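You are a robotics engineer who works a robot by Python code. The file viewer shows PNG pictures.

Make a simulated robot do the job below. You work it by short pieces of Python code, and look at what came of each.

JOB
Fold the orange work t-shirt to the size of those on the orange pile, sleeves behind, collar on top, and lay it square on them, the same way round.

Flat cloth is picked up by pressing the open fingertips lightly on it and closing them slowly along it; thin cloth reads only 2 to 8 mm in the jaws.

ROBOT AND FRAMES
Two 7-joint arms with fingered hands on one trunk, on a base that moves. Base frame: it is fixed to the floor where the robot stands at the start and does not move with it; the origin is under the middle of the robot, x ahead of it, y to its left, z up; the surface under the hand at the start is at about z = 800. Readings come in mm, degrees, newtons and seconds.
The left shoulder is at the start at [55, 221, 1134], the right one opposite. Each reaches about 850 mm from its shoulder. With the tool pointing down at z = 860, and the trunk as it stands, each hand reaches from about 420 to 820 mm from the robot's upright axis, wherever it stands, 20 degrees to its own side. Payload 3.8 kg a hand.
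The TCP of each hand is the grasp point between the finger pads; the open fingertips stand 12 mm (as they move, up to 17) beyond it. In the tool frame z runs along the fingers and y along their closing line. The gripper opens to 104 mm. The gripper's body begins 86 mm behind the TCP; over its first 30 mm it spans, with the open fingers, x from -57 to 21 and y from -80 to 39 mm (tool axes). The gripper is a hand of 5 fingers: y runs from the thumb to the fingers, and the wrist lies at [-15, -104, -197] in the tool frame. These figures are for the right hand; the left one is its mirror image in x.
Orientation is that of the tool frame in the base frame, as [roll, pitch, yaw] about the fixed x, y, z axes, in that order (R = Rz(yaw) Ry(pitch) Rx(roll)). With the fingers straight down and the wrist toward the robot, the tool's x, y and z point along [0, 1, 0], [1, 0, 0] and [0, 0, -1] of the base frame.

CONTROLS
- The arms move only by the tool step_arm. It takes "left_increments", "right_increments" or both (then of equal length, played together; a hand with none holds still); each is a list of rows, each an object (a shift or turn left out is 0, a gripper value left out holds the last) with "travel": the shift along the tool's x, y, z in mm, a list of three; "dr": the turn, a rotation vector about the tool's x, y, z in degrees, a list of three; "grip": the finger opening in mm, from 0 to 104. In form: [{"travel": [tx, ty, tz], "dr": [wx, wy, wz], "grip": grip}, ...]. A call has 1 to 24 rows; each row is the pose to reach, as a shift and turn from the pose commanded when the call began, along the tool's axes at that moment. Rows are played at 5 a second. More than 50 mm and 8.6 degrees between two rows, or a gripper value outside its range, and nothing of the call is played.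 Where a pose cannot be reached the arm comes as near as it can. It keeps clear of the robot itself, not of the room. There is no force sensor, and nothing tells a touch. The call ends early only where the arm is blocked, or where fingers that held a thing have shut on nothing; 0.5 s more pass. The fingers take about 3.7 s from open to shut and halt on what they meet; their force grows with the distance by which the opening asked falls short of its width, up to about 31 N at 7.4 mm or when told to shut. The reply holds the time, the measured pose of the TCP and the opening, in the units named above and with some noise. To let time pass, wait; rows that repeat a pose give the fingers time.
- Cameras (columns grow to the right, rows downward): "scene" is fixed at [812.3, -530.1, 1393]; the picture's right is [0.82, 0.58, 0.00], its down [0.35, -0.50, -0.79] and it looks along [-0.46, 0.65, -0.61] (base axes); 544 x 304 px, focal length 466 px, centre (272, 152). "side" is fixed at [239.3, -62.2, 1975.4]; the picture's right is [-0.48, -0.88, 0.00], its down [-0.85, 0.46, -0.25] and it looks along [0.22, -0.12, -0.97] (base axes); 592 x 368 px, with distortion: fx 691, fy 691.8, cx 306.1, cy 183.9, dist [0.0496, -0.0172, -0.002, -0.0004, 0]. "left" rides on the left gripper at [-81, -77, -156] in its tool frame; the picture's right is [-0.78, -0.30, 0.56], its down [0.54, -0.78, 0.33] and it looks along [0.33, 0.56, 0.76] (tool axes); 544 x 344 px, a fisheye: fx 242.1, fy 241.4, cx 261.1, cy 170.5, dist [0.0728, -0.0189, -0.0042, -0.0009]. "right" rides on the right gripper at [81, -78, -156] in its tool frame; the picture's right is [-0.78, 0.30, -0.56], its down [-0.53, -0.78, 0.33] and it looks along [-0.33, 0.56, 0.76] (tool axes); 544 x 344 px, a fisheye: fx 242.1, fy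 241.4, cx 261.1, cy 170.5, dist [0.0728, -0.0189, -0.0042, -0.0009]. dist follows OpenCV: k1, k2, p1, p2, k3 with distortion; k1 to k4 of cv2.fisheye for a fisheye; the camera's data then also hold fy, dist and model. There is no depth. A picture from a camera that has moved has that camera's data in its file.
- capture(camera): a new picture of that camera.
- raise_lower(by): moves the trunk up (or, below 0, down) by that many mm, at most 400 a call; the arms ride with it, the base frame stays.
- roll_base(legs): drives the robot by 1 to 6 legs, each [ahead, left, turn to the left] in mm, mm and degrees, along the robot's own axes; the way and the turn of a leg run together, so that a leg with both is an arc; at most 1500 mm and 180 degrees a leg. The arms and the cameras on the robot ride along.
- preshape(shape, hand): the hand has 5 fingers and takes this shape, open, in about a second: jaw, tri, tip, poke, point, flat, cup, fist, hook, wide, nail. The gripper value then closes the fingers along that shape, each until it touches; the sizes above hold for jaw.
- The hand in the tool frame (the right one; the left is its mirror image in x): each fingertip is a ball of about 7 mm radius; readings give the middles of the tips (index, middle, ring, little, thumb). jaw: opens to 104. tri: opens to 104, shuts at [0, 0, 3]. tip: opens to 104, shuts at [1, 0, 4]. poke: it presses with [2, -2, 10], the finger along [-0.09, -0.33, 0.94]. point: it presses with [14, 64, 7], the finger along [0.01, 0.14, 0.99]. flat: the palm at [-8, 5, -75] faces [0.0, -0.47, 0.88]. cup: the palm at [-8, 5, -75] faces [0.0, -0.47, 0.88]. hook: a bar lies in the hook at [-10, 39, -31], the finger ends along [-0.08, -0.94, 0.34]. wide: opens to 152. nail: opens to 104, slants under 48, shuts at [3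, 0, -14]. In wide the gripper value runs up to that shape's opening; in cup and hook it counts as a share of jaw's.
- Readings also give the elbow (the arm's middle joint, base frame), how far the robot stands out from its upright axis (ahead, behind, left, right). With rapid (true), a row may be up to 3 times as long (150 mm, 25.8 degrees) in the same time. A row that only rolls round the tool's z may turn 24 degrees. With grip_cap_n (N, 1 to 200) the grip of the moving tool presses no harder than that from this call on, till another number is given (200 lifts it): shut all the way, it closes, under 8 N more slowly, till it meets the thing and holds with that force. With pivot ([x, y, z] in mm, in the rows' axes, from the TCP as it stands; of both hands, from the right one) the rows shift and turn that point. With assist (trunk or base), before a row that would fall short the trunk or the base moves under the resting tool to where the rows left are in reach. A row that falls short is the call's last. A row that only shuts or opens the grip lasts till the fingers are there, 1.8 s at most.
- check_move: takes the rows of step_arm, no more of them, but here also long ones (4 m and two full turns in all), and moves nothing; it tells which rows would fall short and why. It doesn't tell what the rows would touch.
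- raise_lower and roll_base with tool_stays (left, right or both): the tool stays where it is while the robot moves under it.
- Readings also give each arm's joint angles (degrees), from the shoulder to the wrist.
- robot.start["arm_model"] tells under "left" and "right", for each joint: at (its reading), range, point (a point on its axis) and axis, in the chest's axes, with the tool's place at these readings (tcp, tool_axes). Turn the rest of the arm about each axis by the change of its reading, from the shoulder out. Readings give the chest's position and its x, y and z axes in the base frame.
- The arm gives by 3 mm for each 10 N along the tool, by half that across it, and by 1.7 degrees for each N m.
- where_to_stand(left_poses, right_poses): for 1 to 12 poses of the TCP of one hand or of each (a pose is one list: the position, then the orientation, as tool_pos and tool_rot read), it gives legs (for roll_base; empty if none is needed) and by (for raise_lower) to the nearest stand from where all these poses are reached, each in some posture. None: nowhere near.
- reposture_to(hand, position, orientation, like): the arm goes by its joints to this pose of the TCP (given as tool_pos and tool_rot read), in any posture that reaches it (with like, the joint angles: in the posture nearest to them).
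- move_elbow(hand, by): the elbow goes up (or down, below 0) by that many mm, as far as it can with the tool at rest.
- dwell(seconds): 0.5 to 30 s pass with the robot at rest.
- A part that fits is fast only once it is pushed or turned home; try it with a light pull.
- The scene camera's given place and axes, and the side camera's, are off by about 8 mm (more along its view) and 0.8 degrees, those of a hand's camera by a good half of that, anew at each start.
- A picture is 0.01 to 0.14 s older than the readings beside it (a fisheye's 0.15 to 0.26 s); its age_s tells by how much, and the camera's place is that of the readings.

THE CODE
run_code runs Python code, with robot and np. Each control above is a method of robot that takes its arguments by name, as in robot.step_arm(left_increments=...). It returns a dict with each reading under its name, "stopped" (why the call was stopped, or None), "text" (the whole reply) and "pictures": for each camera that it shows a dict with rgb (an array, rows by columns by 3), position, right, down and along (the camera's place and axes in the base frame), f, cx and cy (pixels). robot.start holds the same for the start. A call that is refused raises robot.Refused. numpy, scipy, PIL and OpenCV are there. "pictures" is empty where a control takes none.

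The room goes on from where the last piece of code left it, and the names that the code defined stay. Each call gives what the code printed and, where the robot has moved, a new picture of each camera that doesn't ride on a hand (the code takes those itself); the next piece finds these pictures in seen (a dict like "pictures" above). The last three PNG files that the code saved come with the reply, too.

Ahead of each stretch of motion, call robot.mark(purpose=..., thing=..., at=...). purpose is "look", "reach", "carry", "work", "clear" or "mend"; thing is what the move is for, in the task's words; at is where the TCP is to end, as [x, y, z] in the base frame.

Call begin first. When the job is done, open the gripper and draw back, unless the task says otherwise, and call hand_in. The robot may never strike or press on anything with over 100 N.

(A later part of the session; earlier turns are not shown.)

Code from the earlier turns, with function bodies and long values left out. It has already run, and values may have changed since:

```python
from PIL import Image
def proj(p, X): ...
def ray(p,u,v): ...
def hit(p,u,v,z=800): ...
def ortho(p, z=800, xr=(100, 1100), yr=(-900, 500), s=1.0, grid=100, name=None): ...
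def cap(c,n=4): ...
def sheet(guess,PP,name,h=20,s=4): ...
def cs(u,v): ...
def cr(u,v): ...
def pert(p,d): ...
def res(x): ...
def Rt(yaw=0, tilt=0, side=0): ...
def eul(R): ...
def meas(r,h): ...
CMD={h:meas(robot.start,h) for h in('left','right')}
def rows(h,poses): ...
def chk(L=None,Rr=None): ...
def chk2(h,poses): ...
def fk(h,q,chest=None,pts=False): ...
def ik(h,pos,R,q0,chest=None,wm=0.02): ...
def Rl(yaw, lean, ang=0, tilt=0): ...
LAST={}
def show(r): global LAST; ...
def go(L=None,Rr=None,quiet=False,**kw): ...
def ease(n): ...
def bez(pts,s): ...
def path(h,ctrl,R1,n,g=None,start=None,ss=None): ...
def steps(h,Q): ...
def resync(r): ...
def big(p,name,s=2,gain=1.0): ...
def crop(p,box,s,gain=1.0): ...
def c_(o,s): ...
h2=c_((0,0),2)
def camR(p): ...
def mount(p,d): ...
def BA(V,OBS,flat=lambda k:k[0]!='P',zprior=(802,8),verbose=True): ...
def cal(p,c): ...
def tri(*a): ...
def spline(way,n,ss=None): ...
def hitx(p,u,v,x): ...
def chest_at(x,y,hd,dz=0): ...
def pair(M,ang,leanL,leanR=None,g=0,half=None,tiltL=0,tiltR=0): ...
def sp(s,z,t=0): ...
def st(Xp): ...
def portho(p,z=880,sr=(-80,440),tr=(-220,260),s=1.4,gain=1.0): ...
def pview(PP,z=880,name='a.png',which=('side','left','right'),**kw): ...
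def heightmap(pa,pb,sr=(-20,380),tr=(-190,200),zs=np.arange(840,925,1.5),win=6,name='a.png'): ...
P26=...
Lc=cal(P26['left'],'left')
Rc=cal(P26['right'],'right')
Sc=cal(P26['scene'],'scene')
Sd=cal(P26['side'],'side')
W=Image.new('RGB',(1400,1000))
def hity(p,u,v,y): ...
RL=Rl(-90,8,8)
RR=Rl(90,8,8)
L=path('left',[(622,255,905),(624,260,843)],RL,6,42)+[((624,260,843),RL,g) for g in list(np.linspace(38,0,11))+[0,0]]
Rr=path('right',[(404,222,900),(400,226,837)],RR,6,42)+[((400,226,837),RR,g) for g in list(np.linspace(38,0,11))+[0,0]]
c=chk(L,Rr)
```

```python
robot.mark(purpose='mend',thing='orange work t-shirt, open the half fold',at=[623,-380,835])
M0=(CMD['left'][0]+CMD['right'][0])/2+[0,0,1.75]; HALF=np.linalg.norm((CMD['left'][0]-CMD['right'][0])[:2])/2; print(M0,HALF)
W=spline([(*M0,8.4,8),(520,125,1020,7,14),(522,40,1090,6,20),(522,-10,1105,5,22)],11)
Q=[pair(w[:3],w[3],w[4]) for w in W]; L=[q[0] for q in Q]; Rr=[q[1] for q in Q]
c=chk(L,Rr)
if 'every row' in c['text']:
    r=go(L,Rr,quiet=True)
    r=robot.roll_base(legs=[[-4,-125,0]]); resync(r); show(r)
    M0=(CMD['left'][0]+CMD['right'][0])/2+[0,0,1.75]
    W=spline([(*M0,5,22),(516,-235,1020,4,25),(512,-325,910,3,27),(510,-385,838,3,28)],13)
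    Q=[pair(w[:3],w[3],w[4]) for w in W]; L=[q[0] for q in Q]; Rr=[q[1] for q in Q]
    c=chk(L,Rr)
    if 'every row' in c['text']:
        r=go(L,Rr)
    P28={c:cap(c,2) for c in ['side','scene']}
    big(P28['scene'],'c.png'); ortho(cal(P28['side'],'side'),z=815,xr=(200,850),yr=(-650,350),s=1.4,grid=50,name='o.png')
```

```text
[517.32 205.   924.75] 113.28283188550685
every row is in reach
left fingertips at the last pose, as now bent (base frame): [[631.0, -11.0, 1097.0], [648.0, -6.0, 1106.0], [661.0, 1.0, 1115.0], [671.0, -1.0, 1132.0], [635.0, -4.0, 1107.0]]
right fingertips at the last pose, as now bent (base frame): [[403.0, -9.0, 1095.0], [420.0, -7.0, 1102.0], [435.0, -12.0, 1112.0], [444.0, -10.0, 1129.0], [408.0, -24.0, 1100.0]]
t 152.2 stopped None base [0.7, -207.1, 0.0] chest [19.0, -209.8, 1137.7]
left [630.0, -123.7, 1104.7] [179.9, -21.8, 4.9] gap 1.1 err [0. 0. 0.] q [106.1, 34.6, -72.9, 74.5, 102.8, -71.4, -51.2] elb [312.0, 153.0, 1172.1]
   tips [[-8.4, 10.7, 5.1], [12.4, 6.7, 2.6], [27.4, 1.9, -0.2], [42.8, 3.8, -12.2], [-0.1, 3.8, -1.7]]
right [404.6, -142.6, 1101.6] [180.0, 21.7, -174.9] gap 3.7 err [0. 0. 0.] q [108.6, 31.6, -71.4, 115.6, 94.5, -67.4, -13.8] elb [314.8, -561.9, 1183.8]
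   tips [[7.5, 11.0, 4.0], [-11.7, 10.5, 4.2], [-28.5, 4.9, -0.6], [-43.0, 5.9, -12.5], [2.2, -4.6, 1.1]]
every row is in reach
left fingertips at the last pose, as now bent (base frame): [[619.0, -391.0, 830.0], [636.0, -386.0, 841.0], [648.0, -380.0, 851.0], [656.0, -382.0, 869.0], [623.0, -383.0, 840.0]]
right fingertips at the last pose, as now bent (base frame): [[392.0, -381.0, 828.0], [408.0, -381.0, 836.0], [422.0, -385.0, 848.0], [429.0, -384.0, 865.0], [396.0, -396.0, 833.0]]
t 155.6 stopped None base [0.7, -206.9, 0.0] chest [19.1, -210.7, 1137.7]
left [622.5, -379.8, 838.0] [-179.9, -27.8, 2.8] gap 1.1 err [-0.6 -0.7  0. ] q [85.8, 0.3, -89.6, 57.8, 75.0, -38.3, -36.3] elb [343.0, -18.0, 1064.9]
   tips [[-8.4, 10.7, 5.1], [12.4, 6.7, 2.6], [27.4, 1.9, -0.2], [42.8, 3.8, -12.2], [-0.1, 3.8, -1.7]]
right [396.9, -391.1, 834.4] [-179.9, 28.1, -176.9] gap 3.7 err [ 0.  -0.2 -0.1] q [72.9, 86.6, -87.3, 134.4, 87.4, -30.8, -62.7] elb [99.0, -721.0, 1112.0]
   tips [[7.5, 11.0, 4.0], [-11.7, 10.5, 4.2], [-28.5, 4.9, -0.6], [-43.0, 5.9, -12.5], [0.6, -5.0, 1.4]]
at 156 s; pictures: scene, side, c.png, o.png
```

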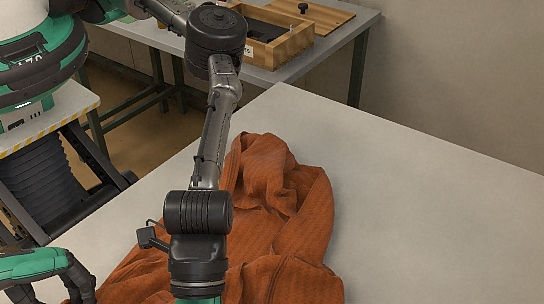

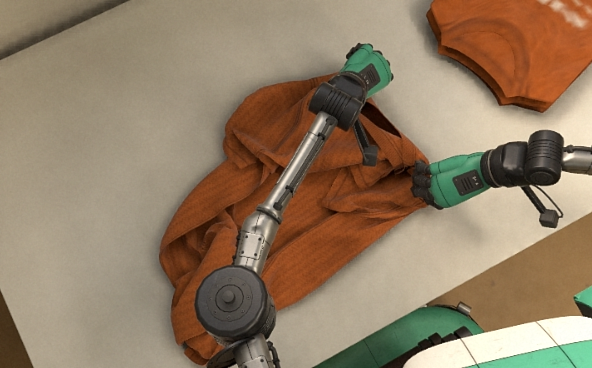

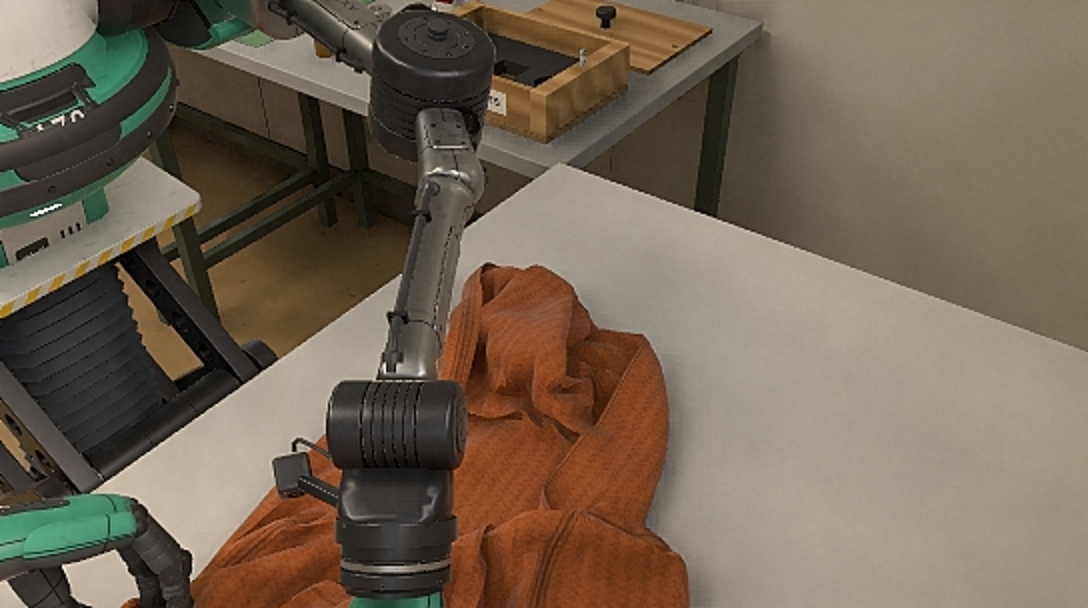

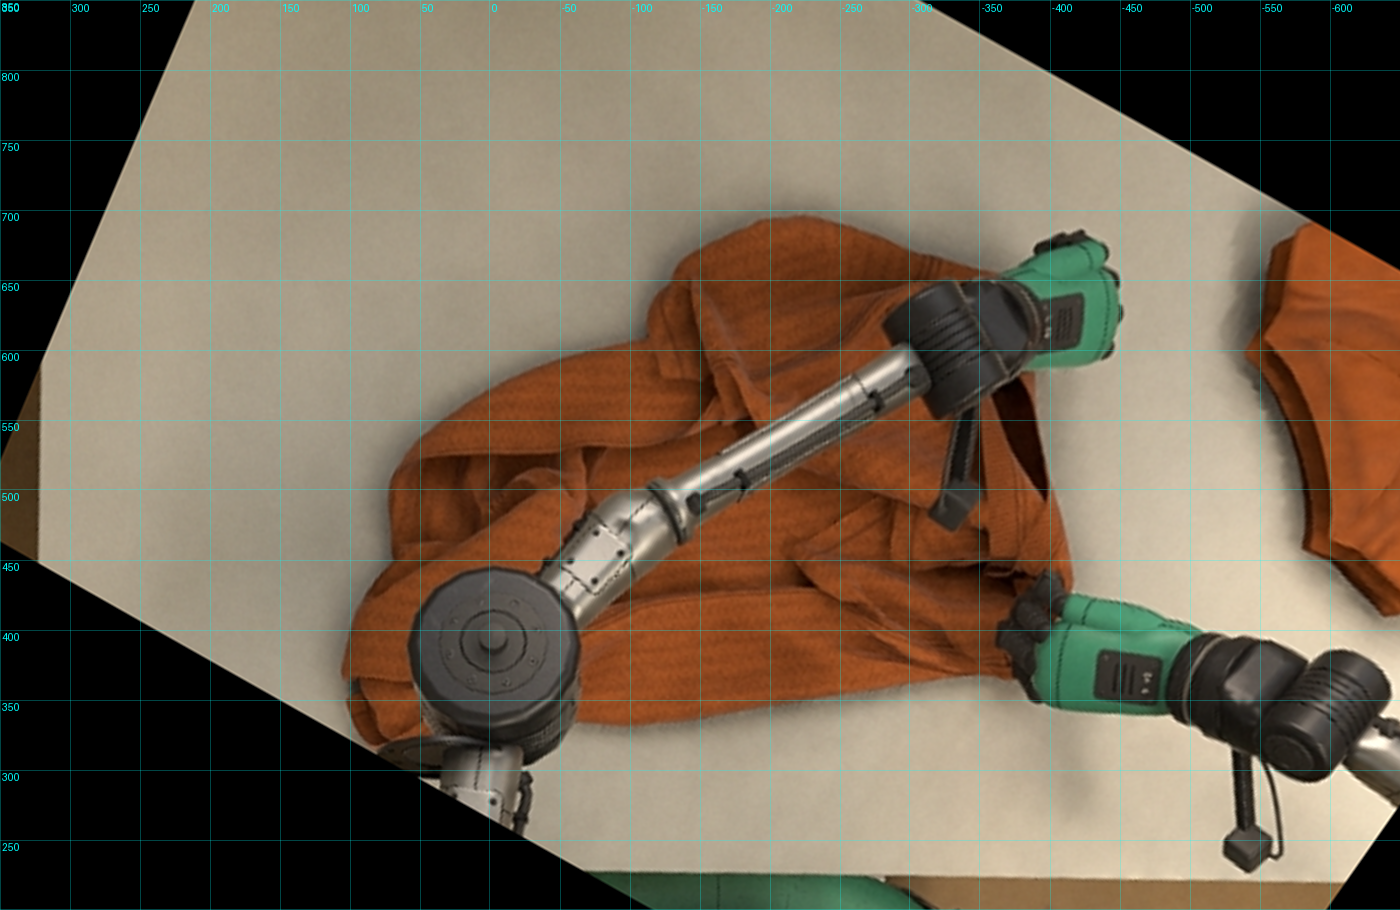

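```python
print(CMD)
ps=cal(cap('side'),'side'); pc=cal(cap('scene'),'scene')
```

```text
{'left': (array([ 623.1275817 , -379.07123467,  838.        ]), array([[ 8.81737544e-01,  5.23359562e-02,  4.68828168e-01],
       [ 4.62099066e-02, -9.98629535e-01,  2.45702432e-02],
       [ 4.69471563e-01,  1.04243628e-16, -8.82947593e-01]])), 'right': (array([ 396.8724183 , -390.92876533,  834.5       ]), array([[-8.81737544e-01, -5.23359562e-02,  4.68828168e-01],
       [-4.62099066e-02,  9.98629535e-01,  2.45702432e-02],
       [-4.69471563e-01,  1.04243628e-16, -8.82947593e-01]]))}
at 156 s; pictures: none, as the robot has not moved
```

```python
ortho(ps,z=815,xr=(200,1000),yr=(-700,330),s=1.2,grid=100,name='a.png')
big(pc,'b.png',2.2,1.1)
PH={c:cal(cap(c),c) for c in('left','right')}
W=Image.new('RGB',(1088,1376))
for i,c in enumerate(('left','right')): W.paste(crop(PH[c],(0,0,544,344),2,1.15),(0,688*i))
W.save('c.png')
```

```text
at 156 s; pictures: a.png, b.png, c.png
```

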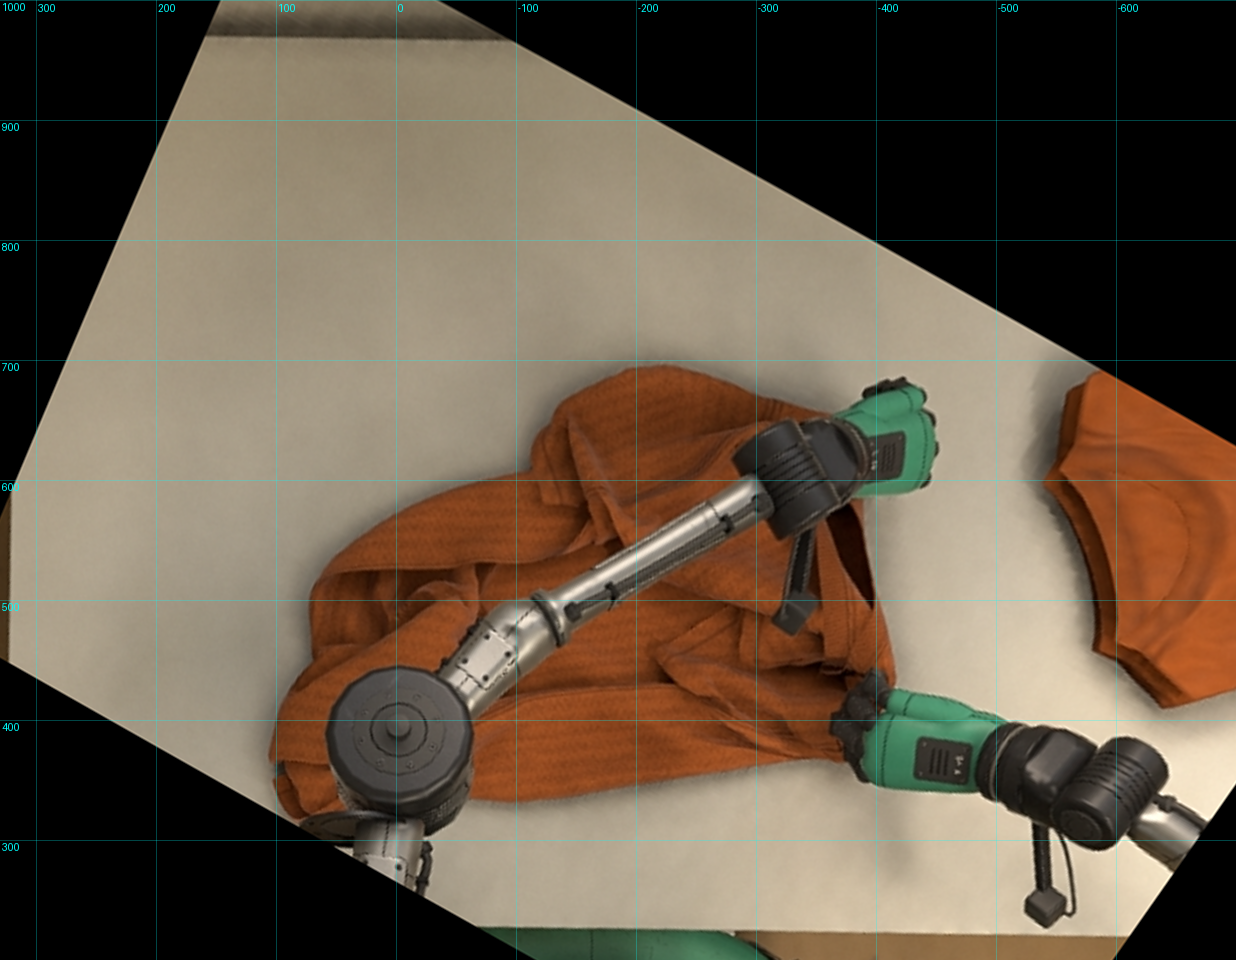

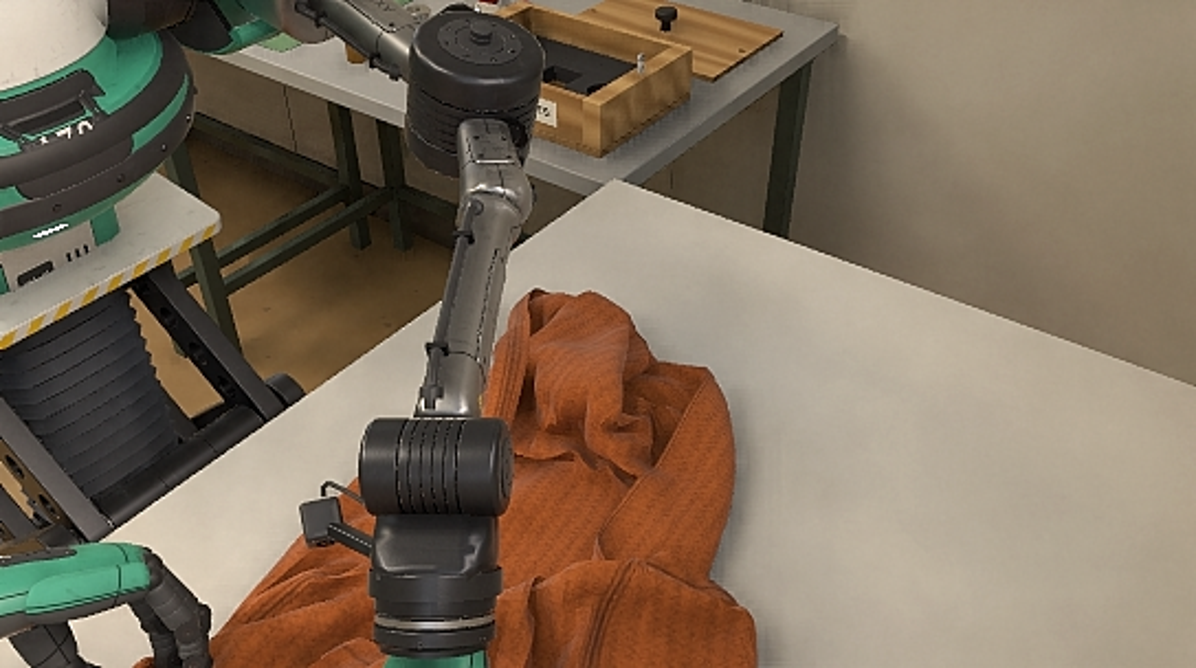

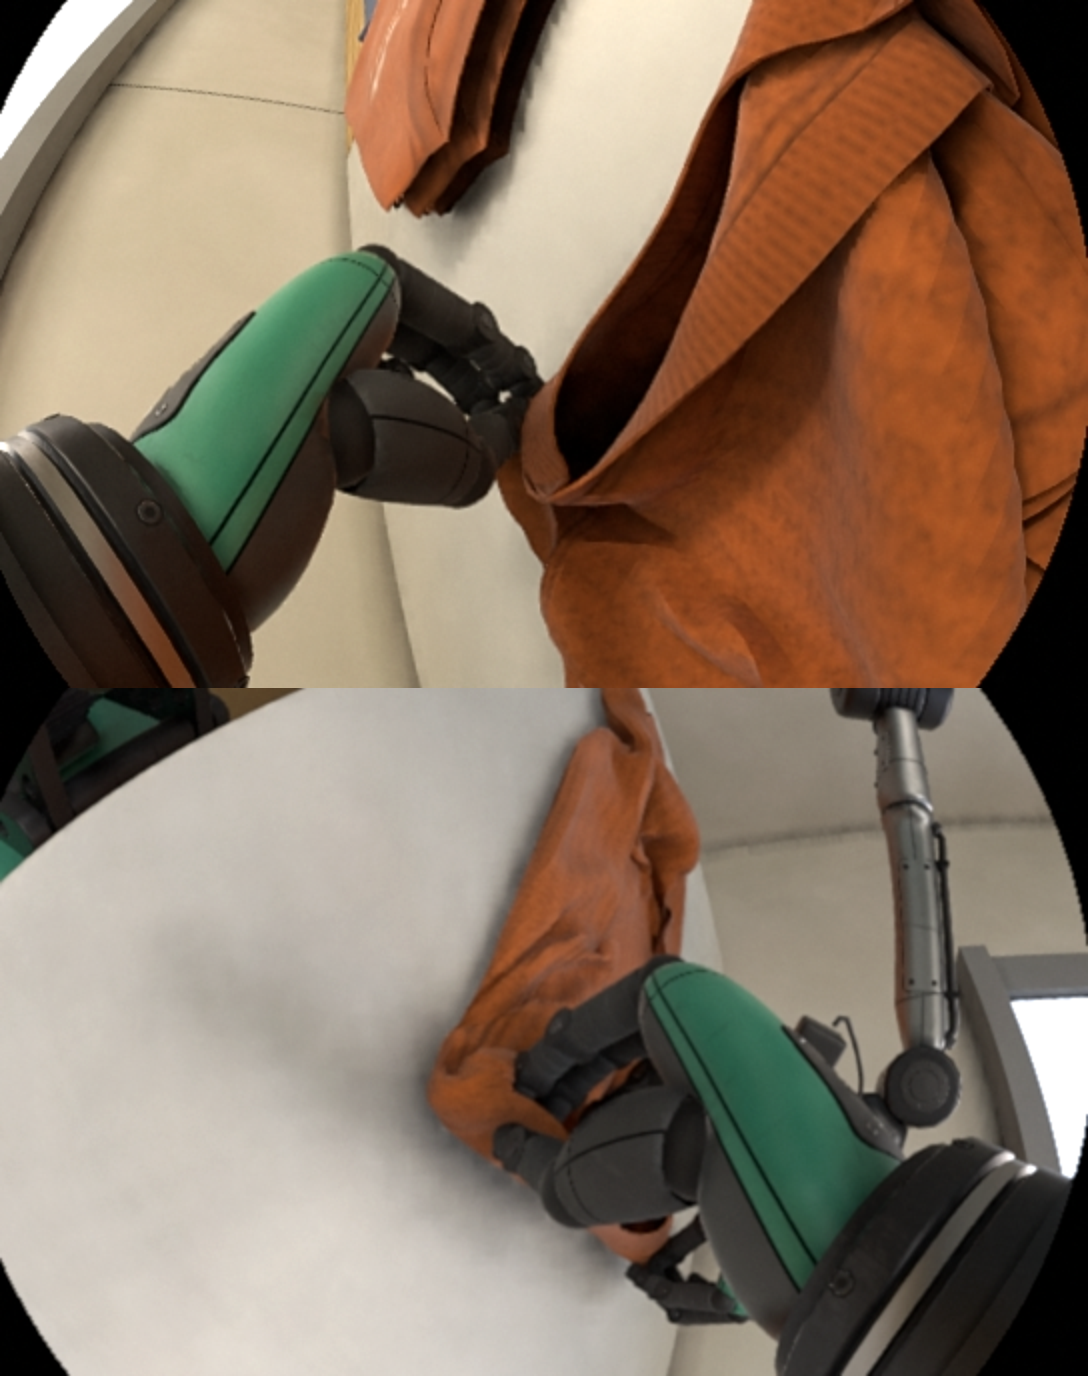

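```python
pc=cal(cap('scene',8),'scene'); ps=cal(cap('side',8),'side')
crop(pc,(190,115,360,304),6,1.3).save('a.png')
ortho(dict(ps,rgb=np.clip(ps['rgb']*1.35,0,255).astype(np.uint8)),z=820,xr=(280,720),yr=(-450,150),s=2.2,grid=100,name='b.png')
```

```text
at 156 s; pictures: a.png, b.png
```

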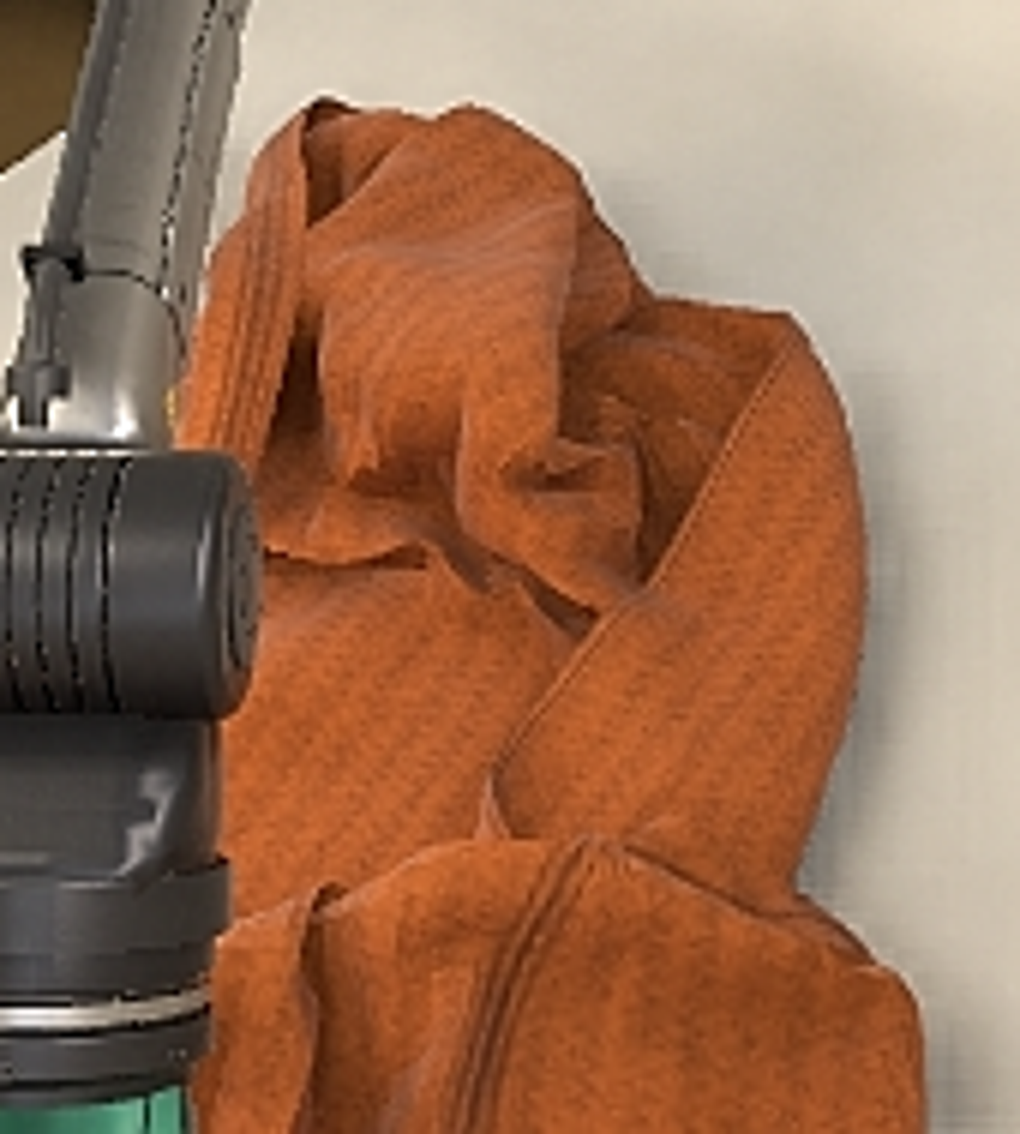

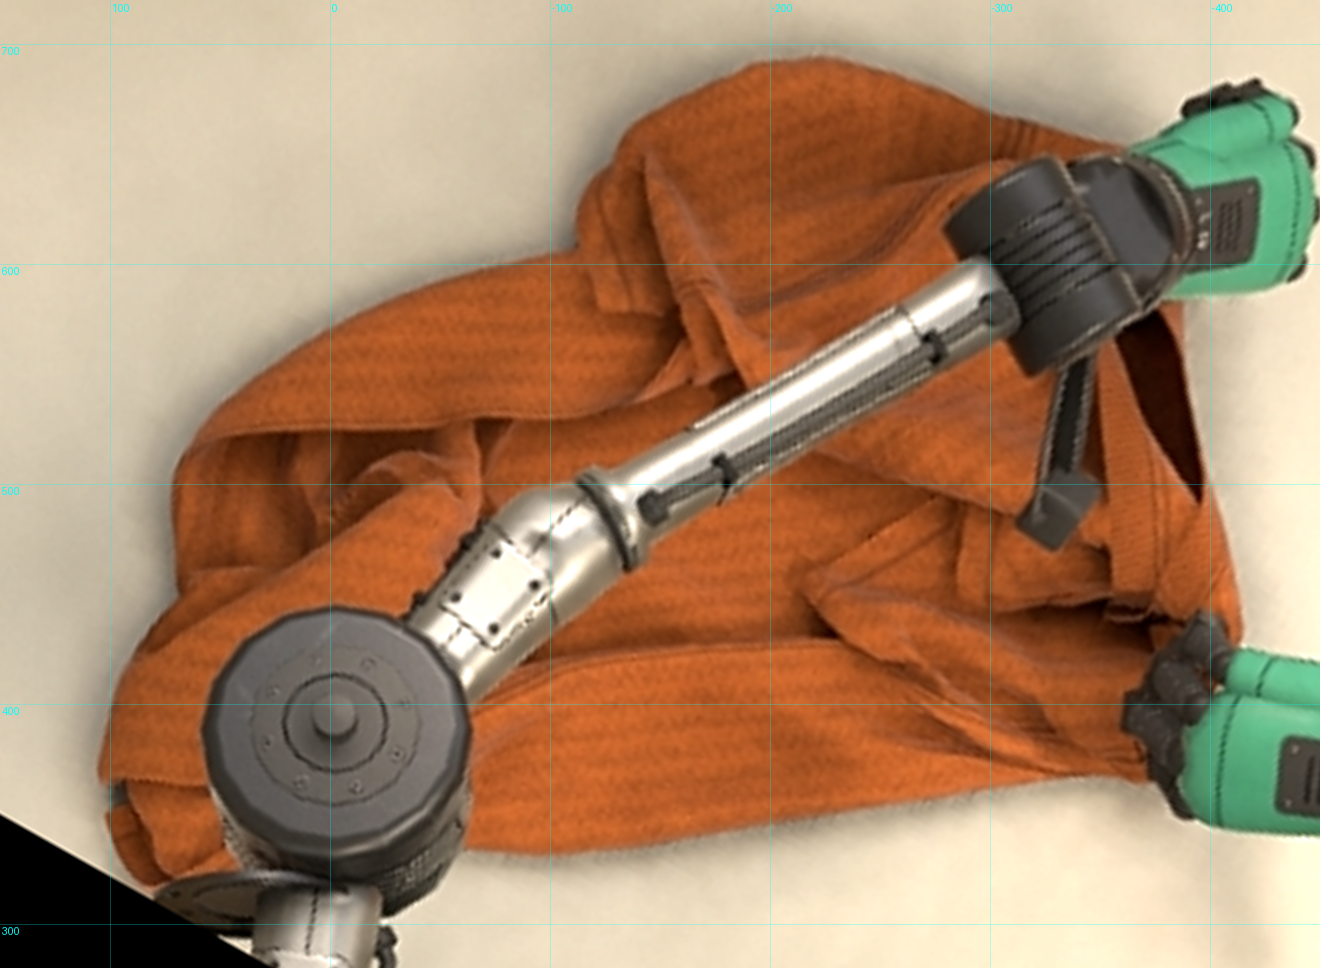

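```python
def liftpath(Mtop,leanL,leanR,n=20,ang1=0):
    M0=np.array([510,-385,838.]); Mtop=np.array(Mtop,float)
    way=[list(M0)+[3,28,28],list(M0+(Mtop-M0)*[0.4,0.35,0.45])+[ang1*0.4+1.5,28+(leanL-28)*0.4,28+(leanR-28)*0.4],list(Mtop)+[ang1,leanL,leanR]]
    S=spline(way,n); Q=[pair(s[:3],s[3],s[4],s[5]) for s in S]
    return [q[0] for q in Q],[q[1] for q in Q]
for Mtop,lL,lR in [((550,83,1490),80,80),((550,83,1490),70,60),((560,0,1490),80,70),((550,83,1400),65,60)]:
    L,Rr=liftpath(Mtop,lL,lR); print(Mtop,lL,lR,steps('left',L),steps('right',Rr)); chk(L,Rr)
print(LAST['text'])
```

```text
(550, 83, 1490) 80 80 (np.float64(54.54046938372669), np.float64(3.578876611862212)) (np.float64(55.002683734940874), np.float64(3.578876611862212))
right hand would fall short: row 5, 6, 7, 8, 20 (row 5: joint 4 at its end (1 is at the shoulder); short by 31.0 mm and 2.0 degrees; the last pose is in reach with the trunk moved by 50.0 mm; with assist the robot looks for a place from which the rows are in reach)
left fingertips at the last pose, as now bent (base frame): [[667.0, 72.0, 1481.0], [669.0, 76.0, 1501.0], [668.0, 81.0, 1517.0], [659.0, 79.0, 1534.0], [662.0, 79.0, 1490.0]]
right fingertips at the last pose, as now bent (base frame): [[439.0, 93.0, 1479.0], [442.0, 92.0, 1497.0], [441.0, 87.0, 1514.0], [432.0, 88.0, 1531.0], [437.0, 77.0, 1486.0]]
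(550, 83, 1490) 70 60 (np.float64(54.54046938372669), np.float64(2.892966050013477)) (np.float64(55.002683734940874), np.float64(2.2078581942277613))
left hand would fall short: row 19, 20 (row 19: the arm is stretched; short by 7.0 mm and 0.0 degrees; the last pose is in reach with the trunk moved by 150.0 mm; with assist the robot looks for a place from which the rows are in reach)
right hand would fall short: row 18, 19, 20 (row 18: the arm would meet the robot's body; short by 18.0 mm and 1.0 degrees; the last pose is in reach with the trunk moved by 150.0 mm; with assist the robot looks for a place from which the rows are in reach)
left fingertips at the last pose, as now bent (base frame): [[666.0, 72.0, 1481.0], [670.0, 76.0, 1500.0], [673.0, 81.0, 1516.0], [667.0, 79.0, 1534.0], [662.0, 79.0, 1490.0]]
right fingertips at the last pose, as now bent (base frame): [[436.0, 93.0, 1479.0], [445.0, 92.0, 1494.0], [450.0, 87.0, 1511.0], [447.0, 88.0, 1530.0], [437.0, 77.0, 1485.0]]
(560, 0, 1490) 80 70 (np.float64(51.526540152521164), np.float64(3.586828319911581)) (np.float64(51.930594174849475), np.float64(2.899402614318394))
every row is in reach
left fingertips at the last pose, as now bent (base frame): [[677.0, -11.0, 1481.0], [678.0, -7.0, 1501.0], [678.0, -2.0, 1517.0], [669.0, -4.0, 1534.0], [671.0, -4.0, 1490.0]]
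right fingertips at the last pose, as now bent (base frame): [[448.0, 10.0, 1479.0], [454.0, 9.0, 1496.0], [456.0, 4.0, 1513.0], [450.0, 5.0, 1531.0], [447.0, -6.0, 1485.0]]
(550, 83, 1400) 65 60 (np.float64(49.674801970077624), np.float64(2.5448227742554215)) (np.float64(50.179750523408266), np.float64(2.2031354651126964))
every row is in reach
left fingertips at the last pose, as now bent (base frame): [[665.0, 72.0, 1390.0], [671.0, 76.0, 1409.0], [675.0, 81.0, 1425.0], [671.0, 79.0, 1444.0], [662.0, 79.0, 1401.0]]
right fingertips at the last pose, as now bent (base frame): [[437.0, 93.0, 1389.0], [445.0, 92.0, 1404.0], [451.0, 87.0, 1421.0], [448.0, 88.0, 1440.0], [437.0, 77.0, 1395.0]]
time_s: 155.6
left_tool_pos: [622.5, -379.8, 838.0]
left_tool_rot: [-179.9, -27.8, 2.8]
left_finger_gap: 1.1
left_shape: jaw
left_fingertips: [[-8.4, 10.7, 5.1], [12.4, 6.7, 2.6], [27.4, 1.9, -0.2], [42.8, 3.8, -12.2], [-0.1, 3.8, -1.7]]
left_joint angles: [85.8, 0.3, -89.6, 57.8, 75.0, -38.3, -36.3]
left_elbow: [343.0, -18.0, 1064.9]
right_tool_pos: [396.9, -391.1, 834.4]
right_tool_rot: [-179.9, 28.1, -176.9]
right_finger_gap: 3.7
right_shape: jaw
right_fingertips: [[7.5, 11.0, 4.0], [-11.7, 10.5, 4.2], [-28.5, 4.9, -0.6], [-43.0, 5.9, -12.5], [0.6, -5.0, 1.4]]
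right_joint angles: [72.9, 86.6, -87.3, 134.4, 87.4, -30.8, -62.7]
right_elbow: [99.0, -721.0, 1112.0]
left joints allow a turn about the tool's z of: [30.0, -80.0]
right joints allow a turn about the tool's z of: [10.0, -210.0]
trunk travel left (down, up): [-211.0, 245.0]
robot x, y, heading: [0.7, -206.9, 0.0]
stands out: [660.0, 320.0, 330.0, 580.0]
chest position: [19.1, -210.7, 1137.7]
chest axes: [[0.9874, -0.0027, -0.1581], [0.0027, 1.0, 0.0003], [0.1581, -0.0007, 0.9874]]
at 156 s; pictures: scene, side
```

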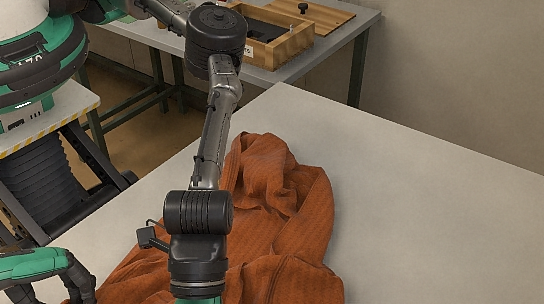

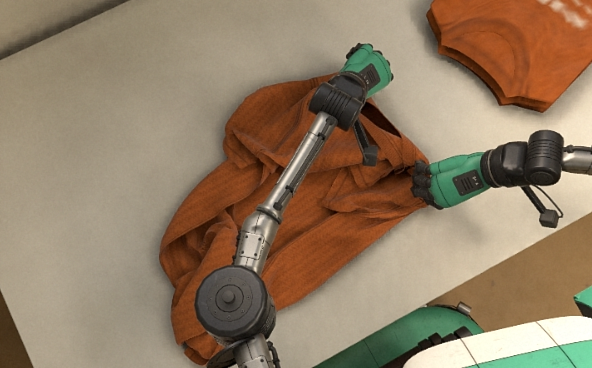

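```python
def liftpath(Mtop,leanL,leanR,n=24,ang1=0):
    M0=np.array([510,-385,838.]); Mtop=np.array(Mtop,float)
    way=[list(M0)+[3,28,28],list(M0+(Mtop-M0)*[0.8,0.35,0.45])+[ang1*0.4+1.5,28+(leanL-28)*0.35,28+(leanR-28)*0.25],list(Mtop)+[ang1,leanL,leanR]]
    S=spline(way,n); Q=[pair(s[:3],s[3],s[4],s[5]) for s in S]
    return [q[0] for q in Q],[q[1] for q in Q]
for Mtop,lL,lR in [((560,83,1490),85,75),((560,60,1490),82,72),((550,70,1480),80,72),((560,40,1500),85,75)]:
    L,Rr=liftpath(Mtop,lL,lR); print(Mtop,lL,lR,steps('left',L),steps('right',Rr)); c=robot.check_move(left_increments=rows('left',L),right_increments=rows('right',Rr)); print('\n'.join(l for l in c['text'].split('\n') if 'fingertips' not in l))
```

```text
(560, 83, 1490) 85 75 (np.float64(45.46679226935893), np.float64(3.3777830117767538)) (np.float64(45.85292987102353), np.float64(3.208409099744602))
right hand would fall short: row 23, 24 (row 23: the arm would meet the robot's body; short by 17.0 mm and 2.0 degrees; the last pose is in reach with the trunk moved by 100.0 mm; with assist the robot looks for a place from which the rows are in reach)
(560, 60, 1490) 82 72 (np.float64(44.72498067973407), np.float64(3.207858532617411)) (np.float64(45.098640515222606), np.float64(3.0147559012507923))
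right hand would fall short: row 24 (row 24: the arm would meet the robot's body; short by 14.0 mm and 1.0 degrees; the last pose is in reach with the trunk moved by 100.0 mm; with assist the robot looks for a place from which the rows are in reach)
(550, 70, 1480) 80 72 (np.float64(44.56101060887548), np.float64(3.0821054975793793)) (np.float64(44.944111252717434), np.float64(3.0039640557392975))
right hand would fall short: row 24 (row 24: the arm would meet the robot's body; short by 14.0 mm and 1.0 degrees; the last pose is in reach with the trunk moved by 100.0 mm; with assist the robot looks for a place from which the rows are in reach)
(560, 40, 1500) 85 75 (np.float64(44.58121792405962), np.float64(3.394684302043802)) (np.float64(44.93969742508879), np.float64(3.2331431049505848))
every row is in reach
at 156 s; pictures: scene, side
```

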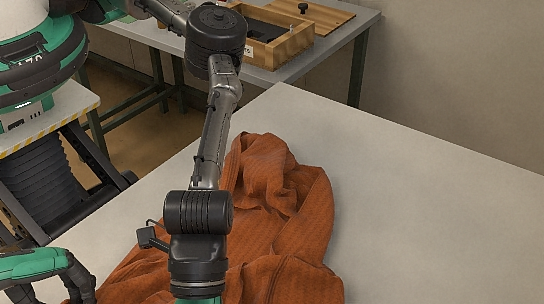

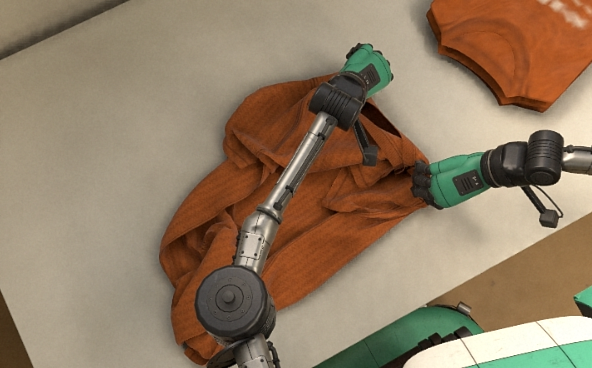

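```python
L,Rr=liftpath((560,40,1500),85,75)
robot.mark(purpose='mend',thing='orange work t-shirt',at=[673,40,1500])
r=go(L,Rr)
pc=cal(cap('scene'),'scene'); big(pc,'a.png',2.2,1.1)
PH={c:cal(cap(c),c) for c in('left','right')}
W=Image.new('RGB',(1088,1376))
for i,c in enumerate(('left','right')): W.paste(crop(PH[c],(0,0,544,344),2,1.15),(0,688*i))
W.save('c.png')
```

```text
t 161.6 stopped None base [0.7, -206.9, 0.0] chest [19.5, -210.4, 1137.5]
left [672.9, 39.9, 1499.9] [179.8, -84.9, -0.2] gap 0.7 err [-0.4 -0.1 -0.1] q [129.2, 33.5, -55.1, 45.0, 101.0, -62.4, -105.4] elb [273.2, 150.9, 1275.1]
   tips [[-7.1, 11.3, 5.2], [11.8, 6.6, 3.8], [27.4, 1.9, -0.2], [42.8, 3.8, -12.2], [-0.1, 4.8, -1.5]]
right [447.3, 39.4, 1496.2] [180.0, 74.8, 180.0] gap 3.7 err [ 0.6 -0.6 -0.3] q [158.5, -16.3, -78.1, 41.4, 91.1, -59.2, -40.3] elb [190.9, -322.1, 1368.7]
   tips [[7.5, 11.0, 4.0], [-9.0, 11.2, 3.9], [-27.3, 3.7, -0.3], [-43.0, 5.9, -12.5], [2.0, -4.8, 1.0]]
at 164 s; pictures: scene, side, a.png, c.png
```

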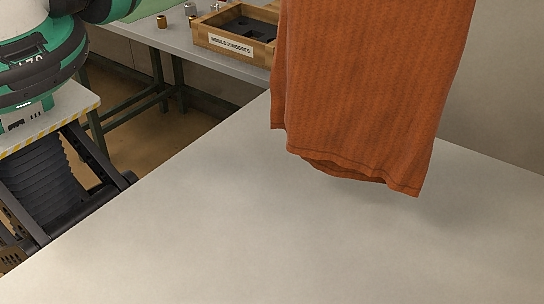

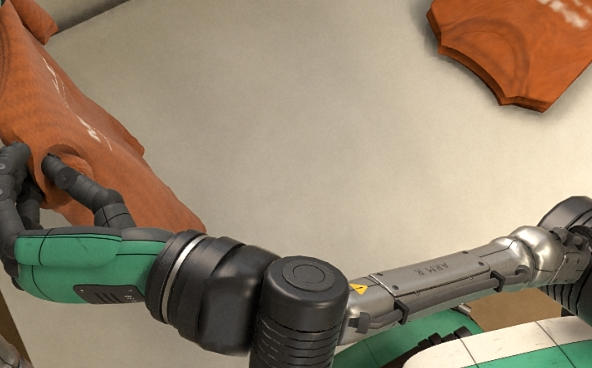

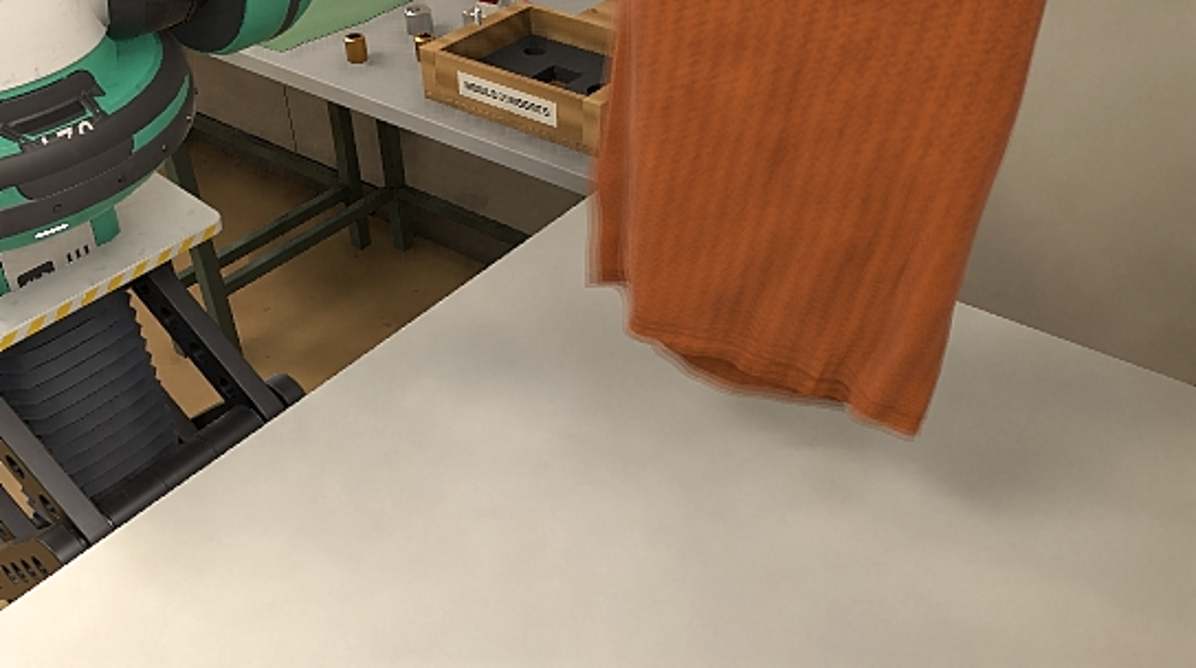

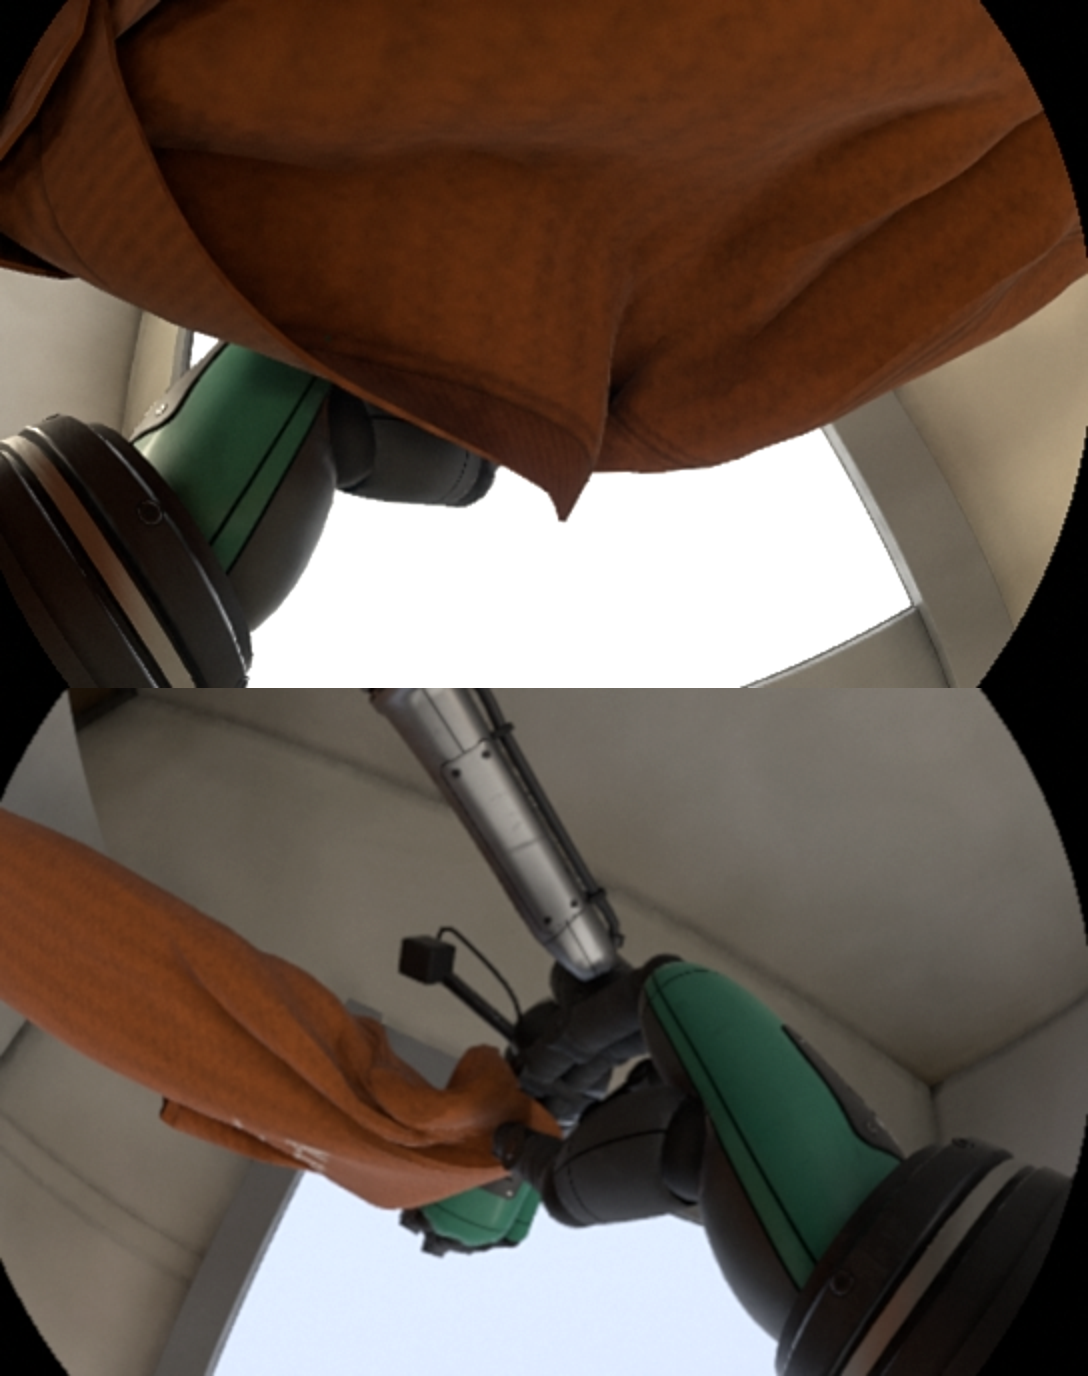

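```python
pc=cal(cap('scene'),'scene'); ps=cal(cap('side'),'side')
crop(pc,(250,0,490,220),5,1.25).save('a.png'); crop(ps,(0,0,260,300),4,1.1).save('b.png')
for uv in [(417,197),(386,183),(287,151),(271,128),(286,128),(345,178)]:
    print(uv,[hity(pc,uv,y).round(0) for y in (0,40,80)])
```

```text
Traceback (most recent call last):
  File "code71", line 4, in <module>
    print(uv,[hity(pc,uv,y).round(0) for y in (0,40,80)])
              ~~~~^^^^^^^^^
TypeError: hity() missing 1 required positional argument: 'y'
at 164 s; pictures: a.png, b.png
```

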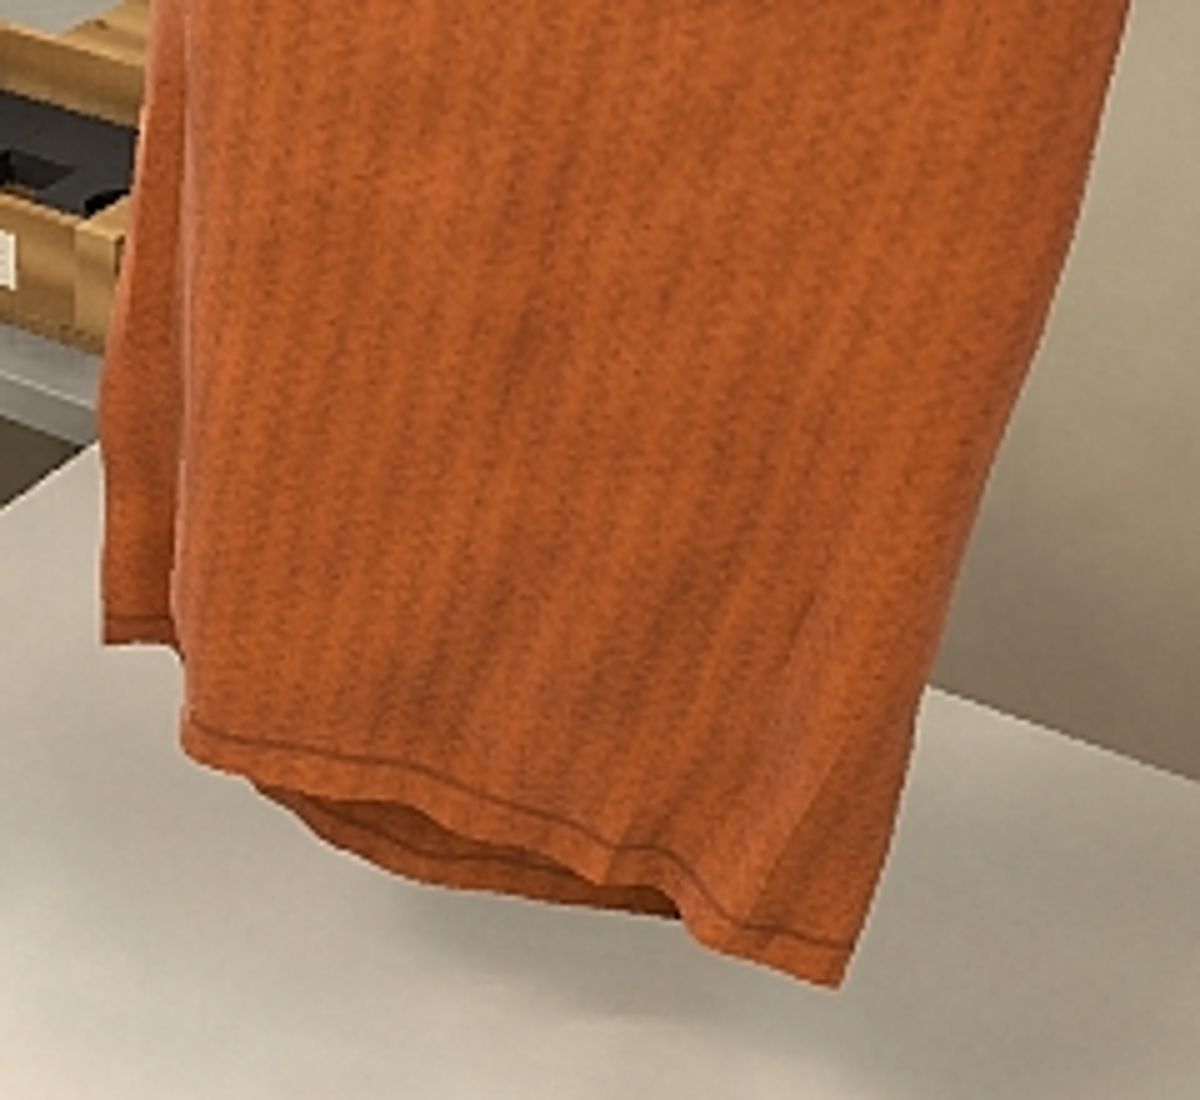

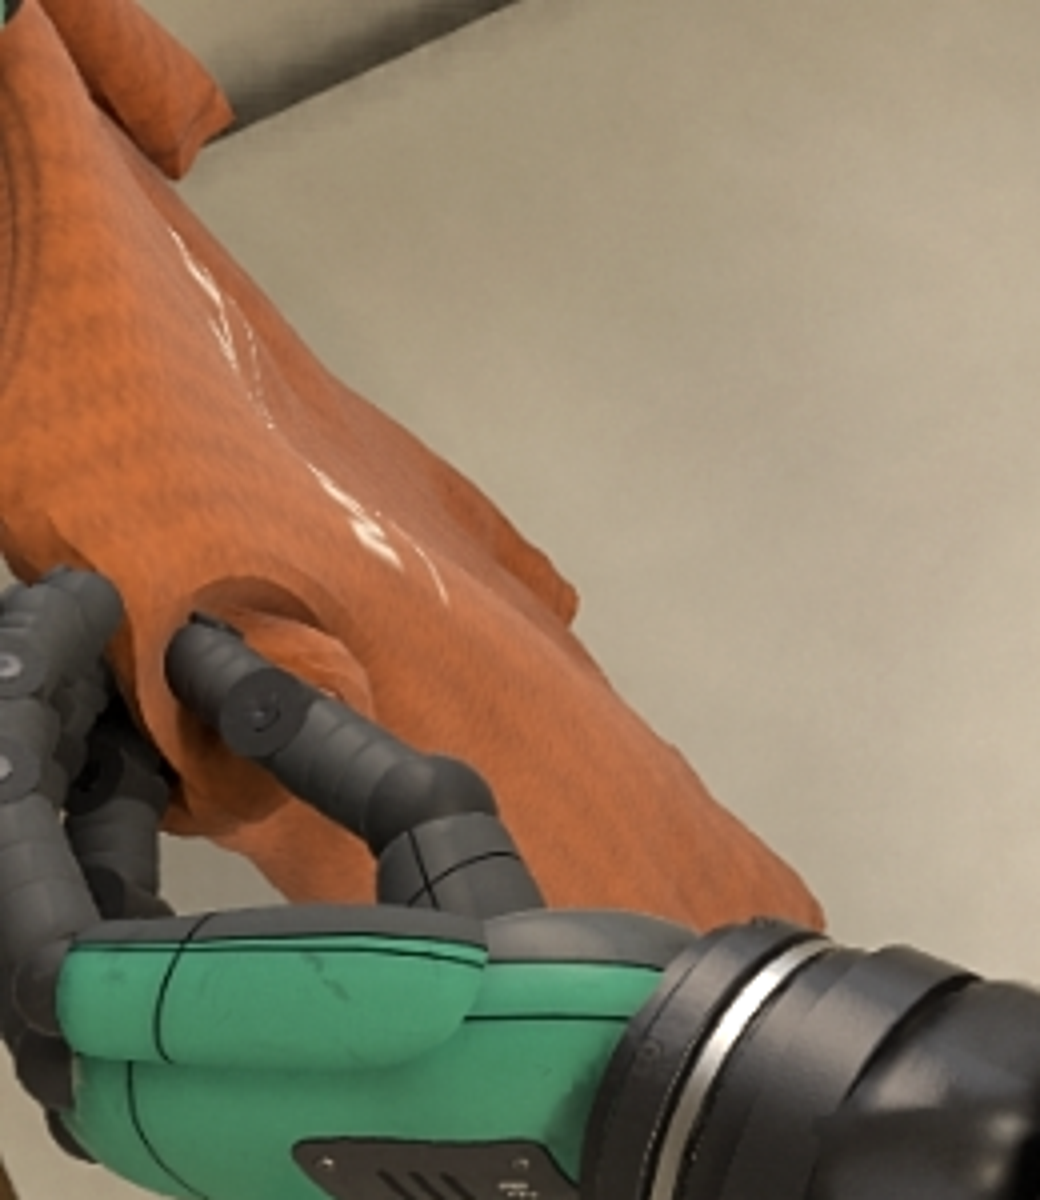

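```python
for uv in [(417,197),(386,183),(287,151),(271,128),(286,128),(345,178)]:
    print(uv,[hity(pc,*uv,y).round(0) for y in (0,40,80)])
```

```text
(417, 197) [array([703.,   0., 913.]), array([694.,  40., 877.]), array([686.,  80., 841.])]
(386, 183) [array([653.,   0., 915.]), array([641.,  40., 880.]), array([629.,  80., 844.])]
(287, 151) [array([474.,   0., 897.]), array([448.,  40., 860.]), array([422.,  80., 823.])]
(271, 128) [array([441.,   0., 932.]), array([412.,  40., 897.]), array([384.,  80., 863.])]
(286, 128) [array([471.,   0., 944.]), array([445.,  40., 911.]), array([419.,  80., 877.])]
(345, 178) [array([586.,   0., 892.]), array([569.,  40., 854.]), array([552.,  80., 817.])]
at 164 s; pictures: none, as the robot has not moved
```

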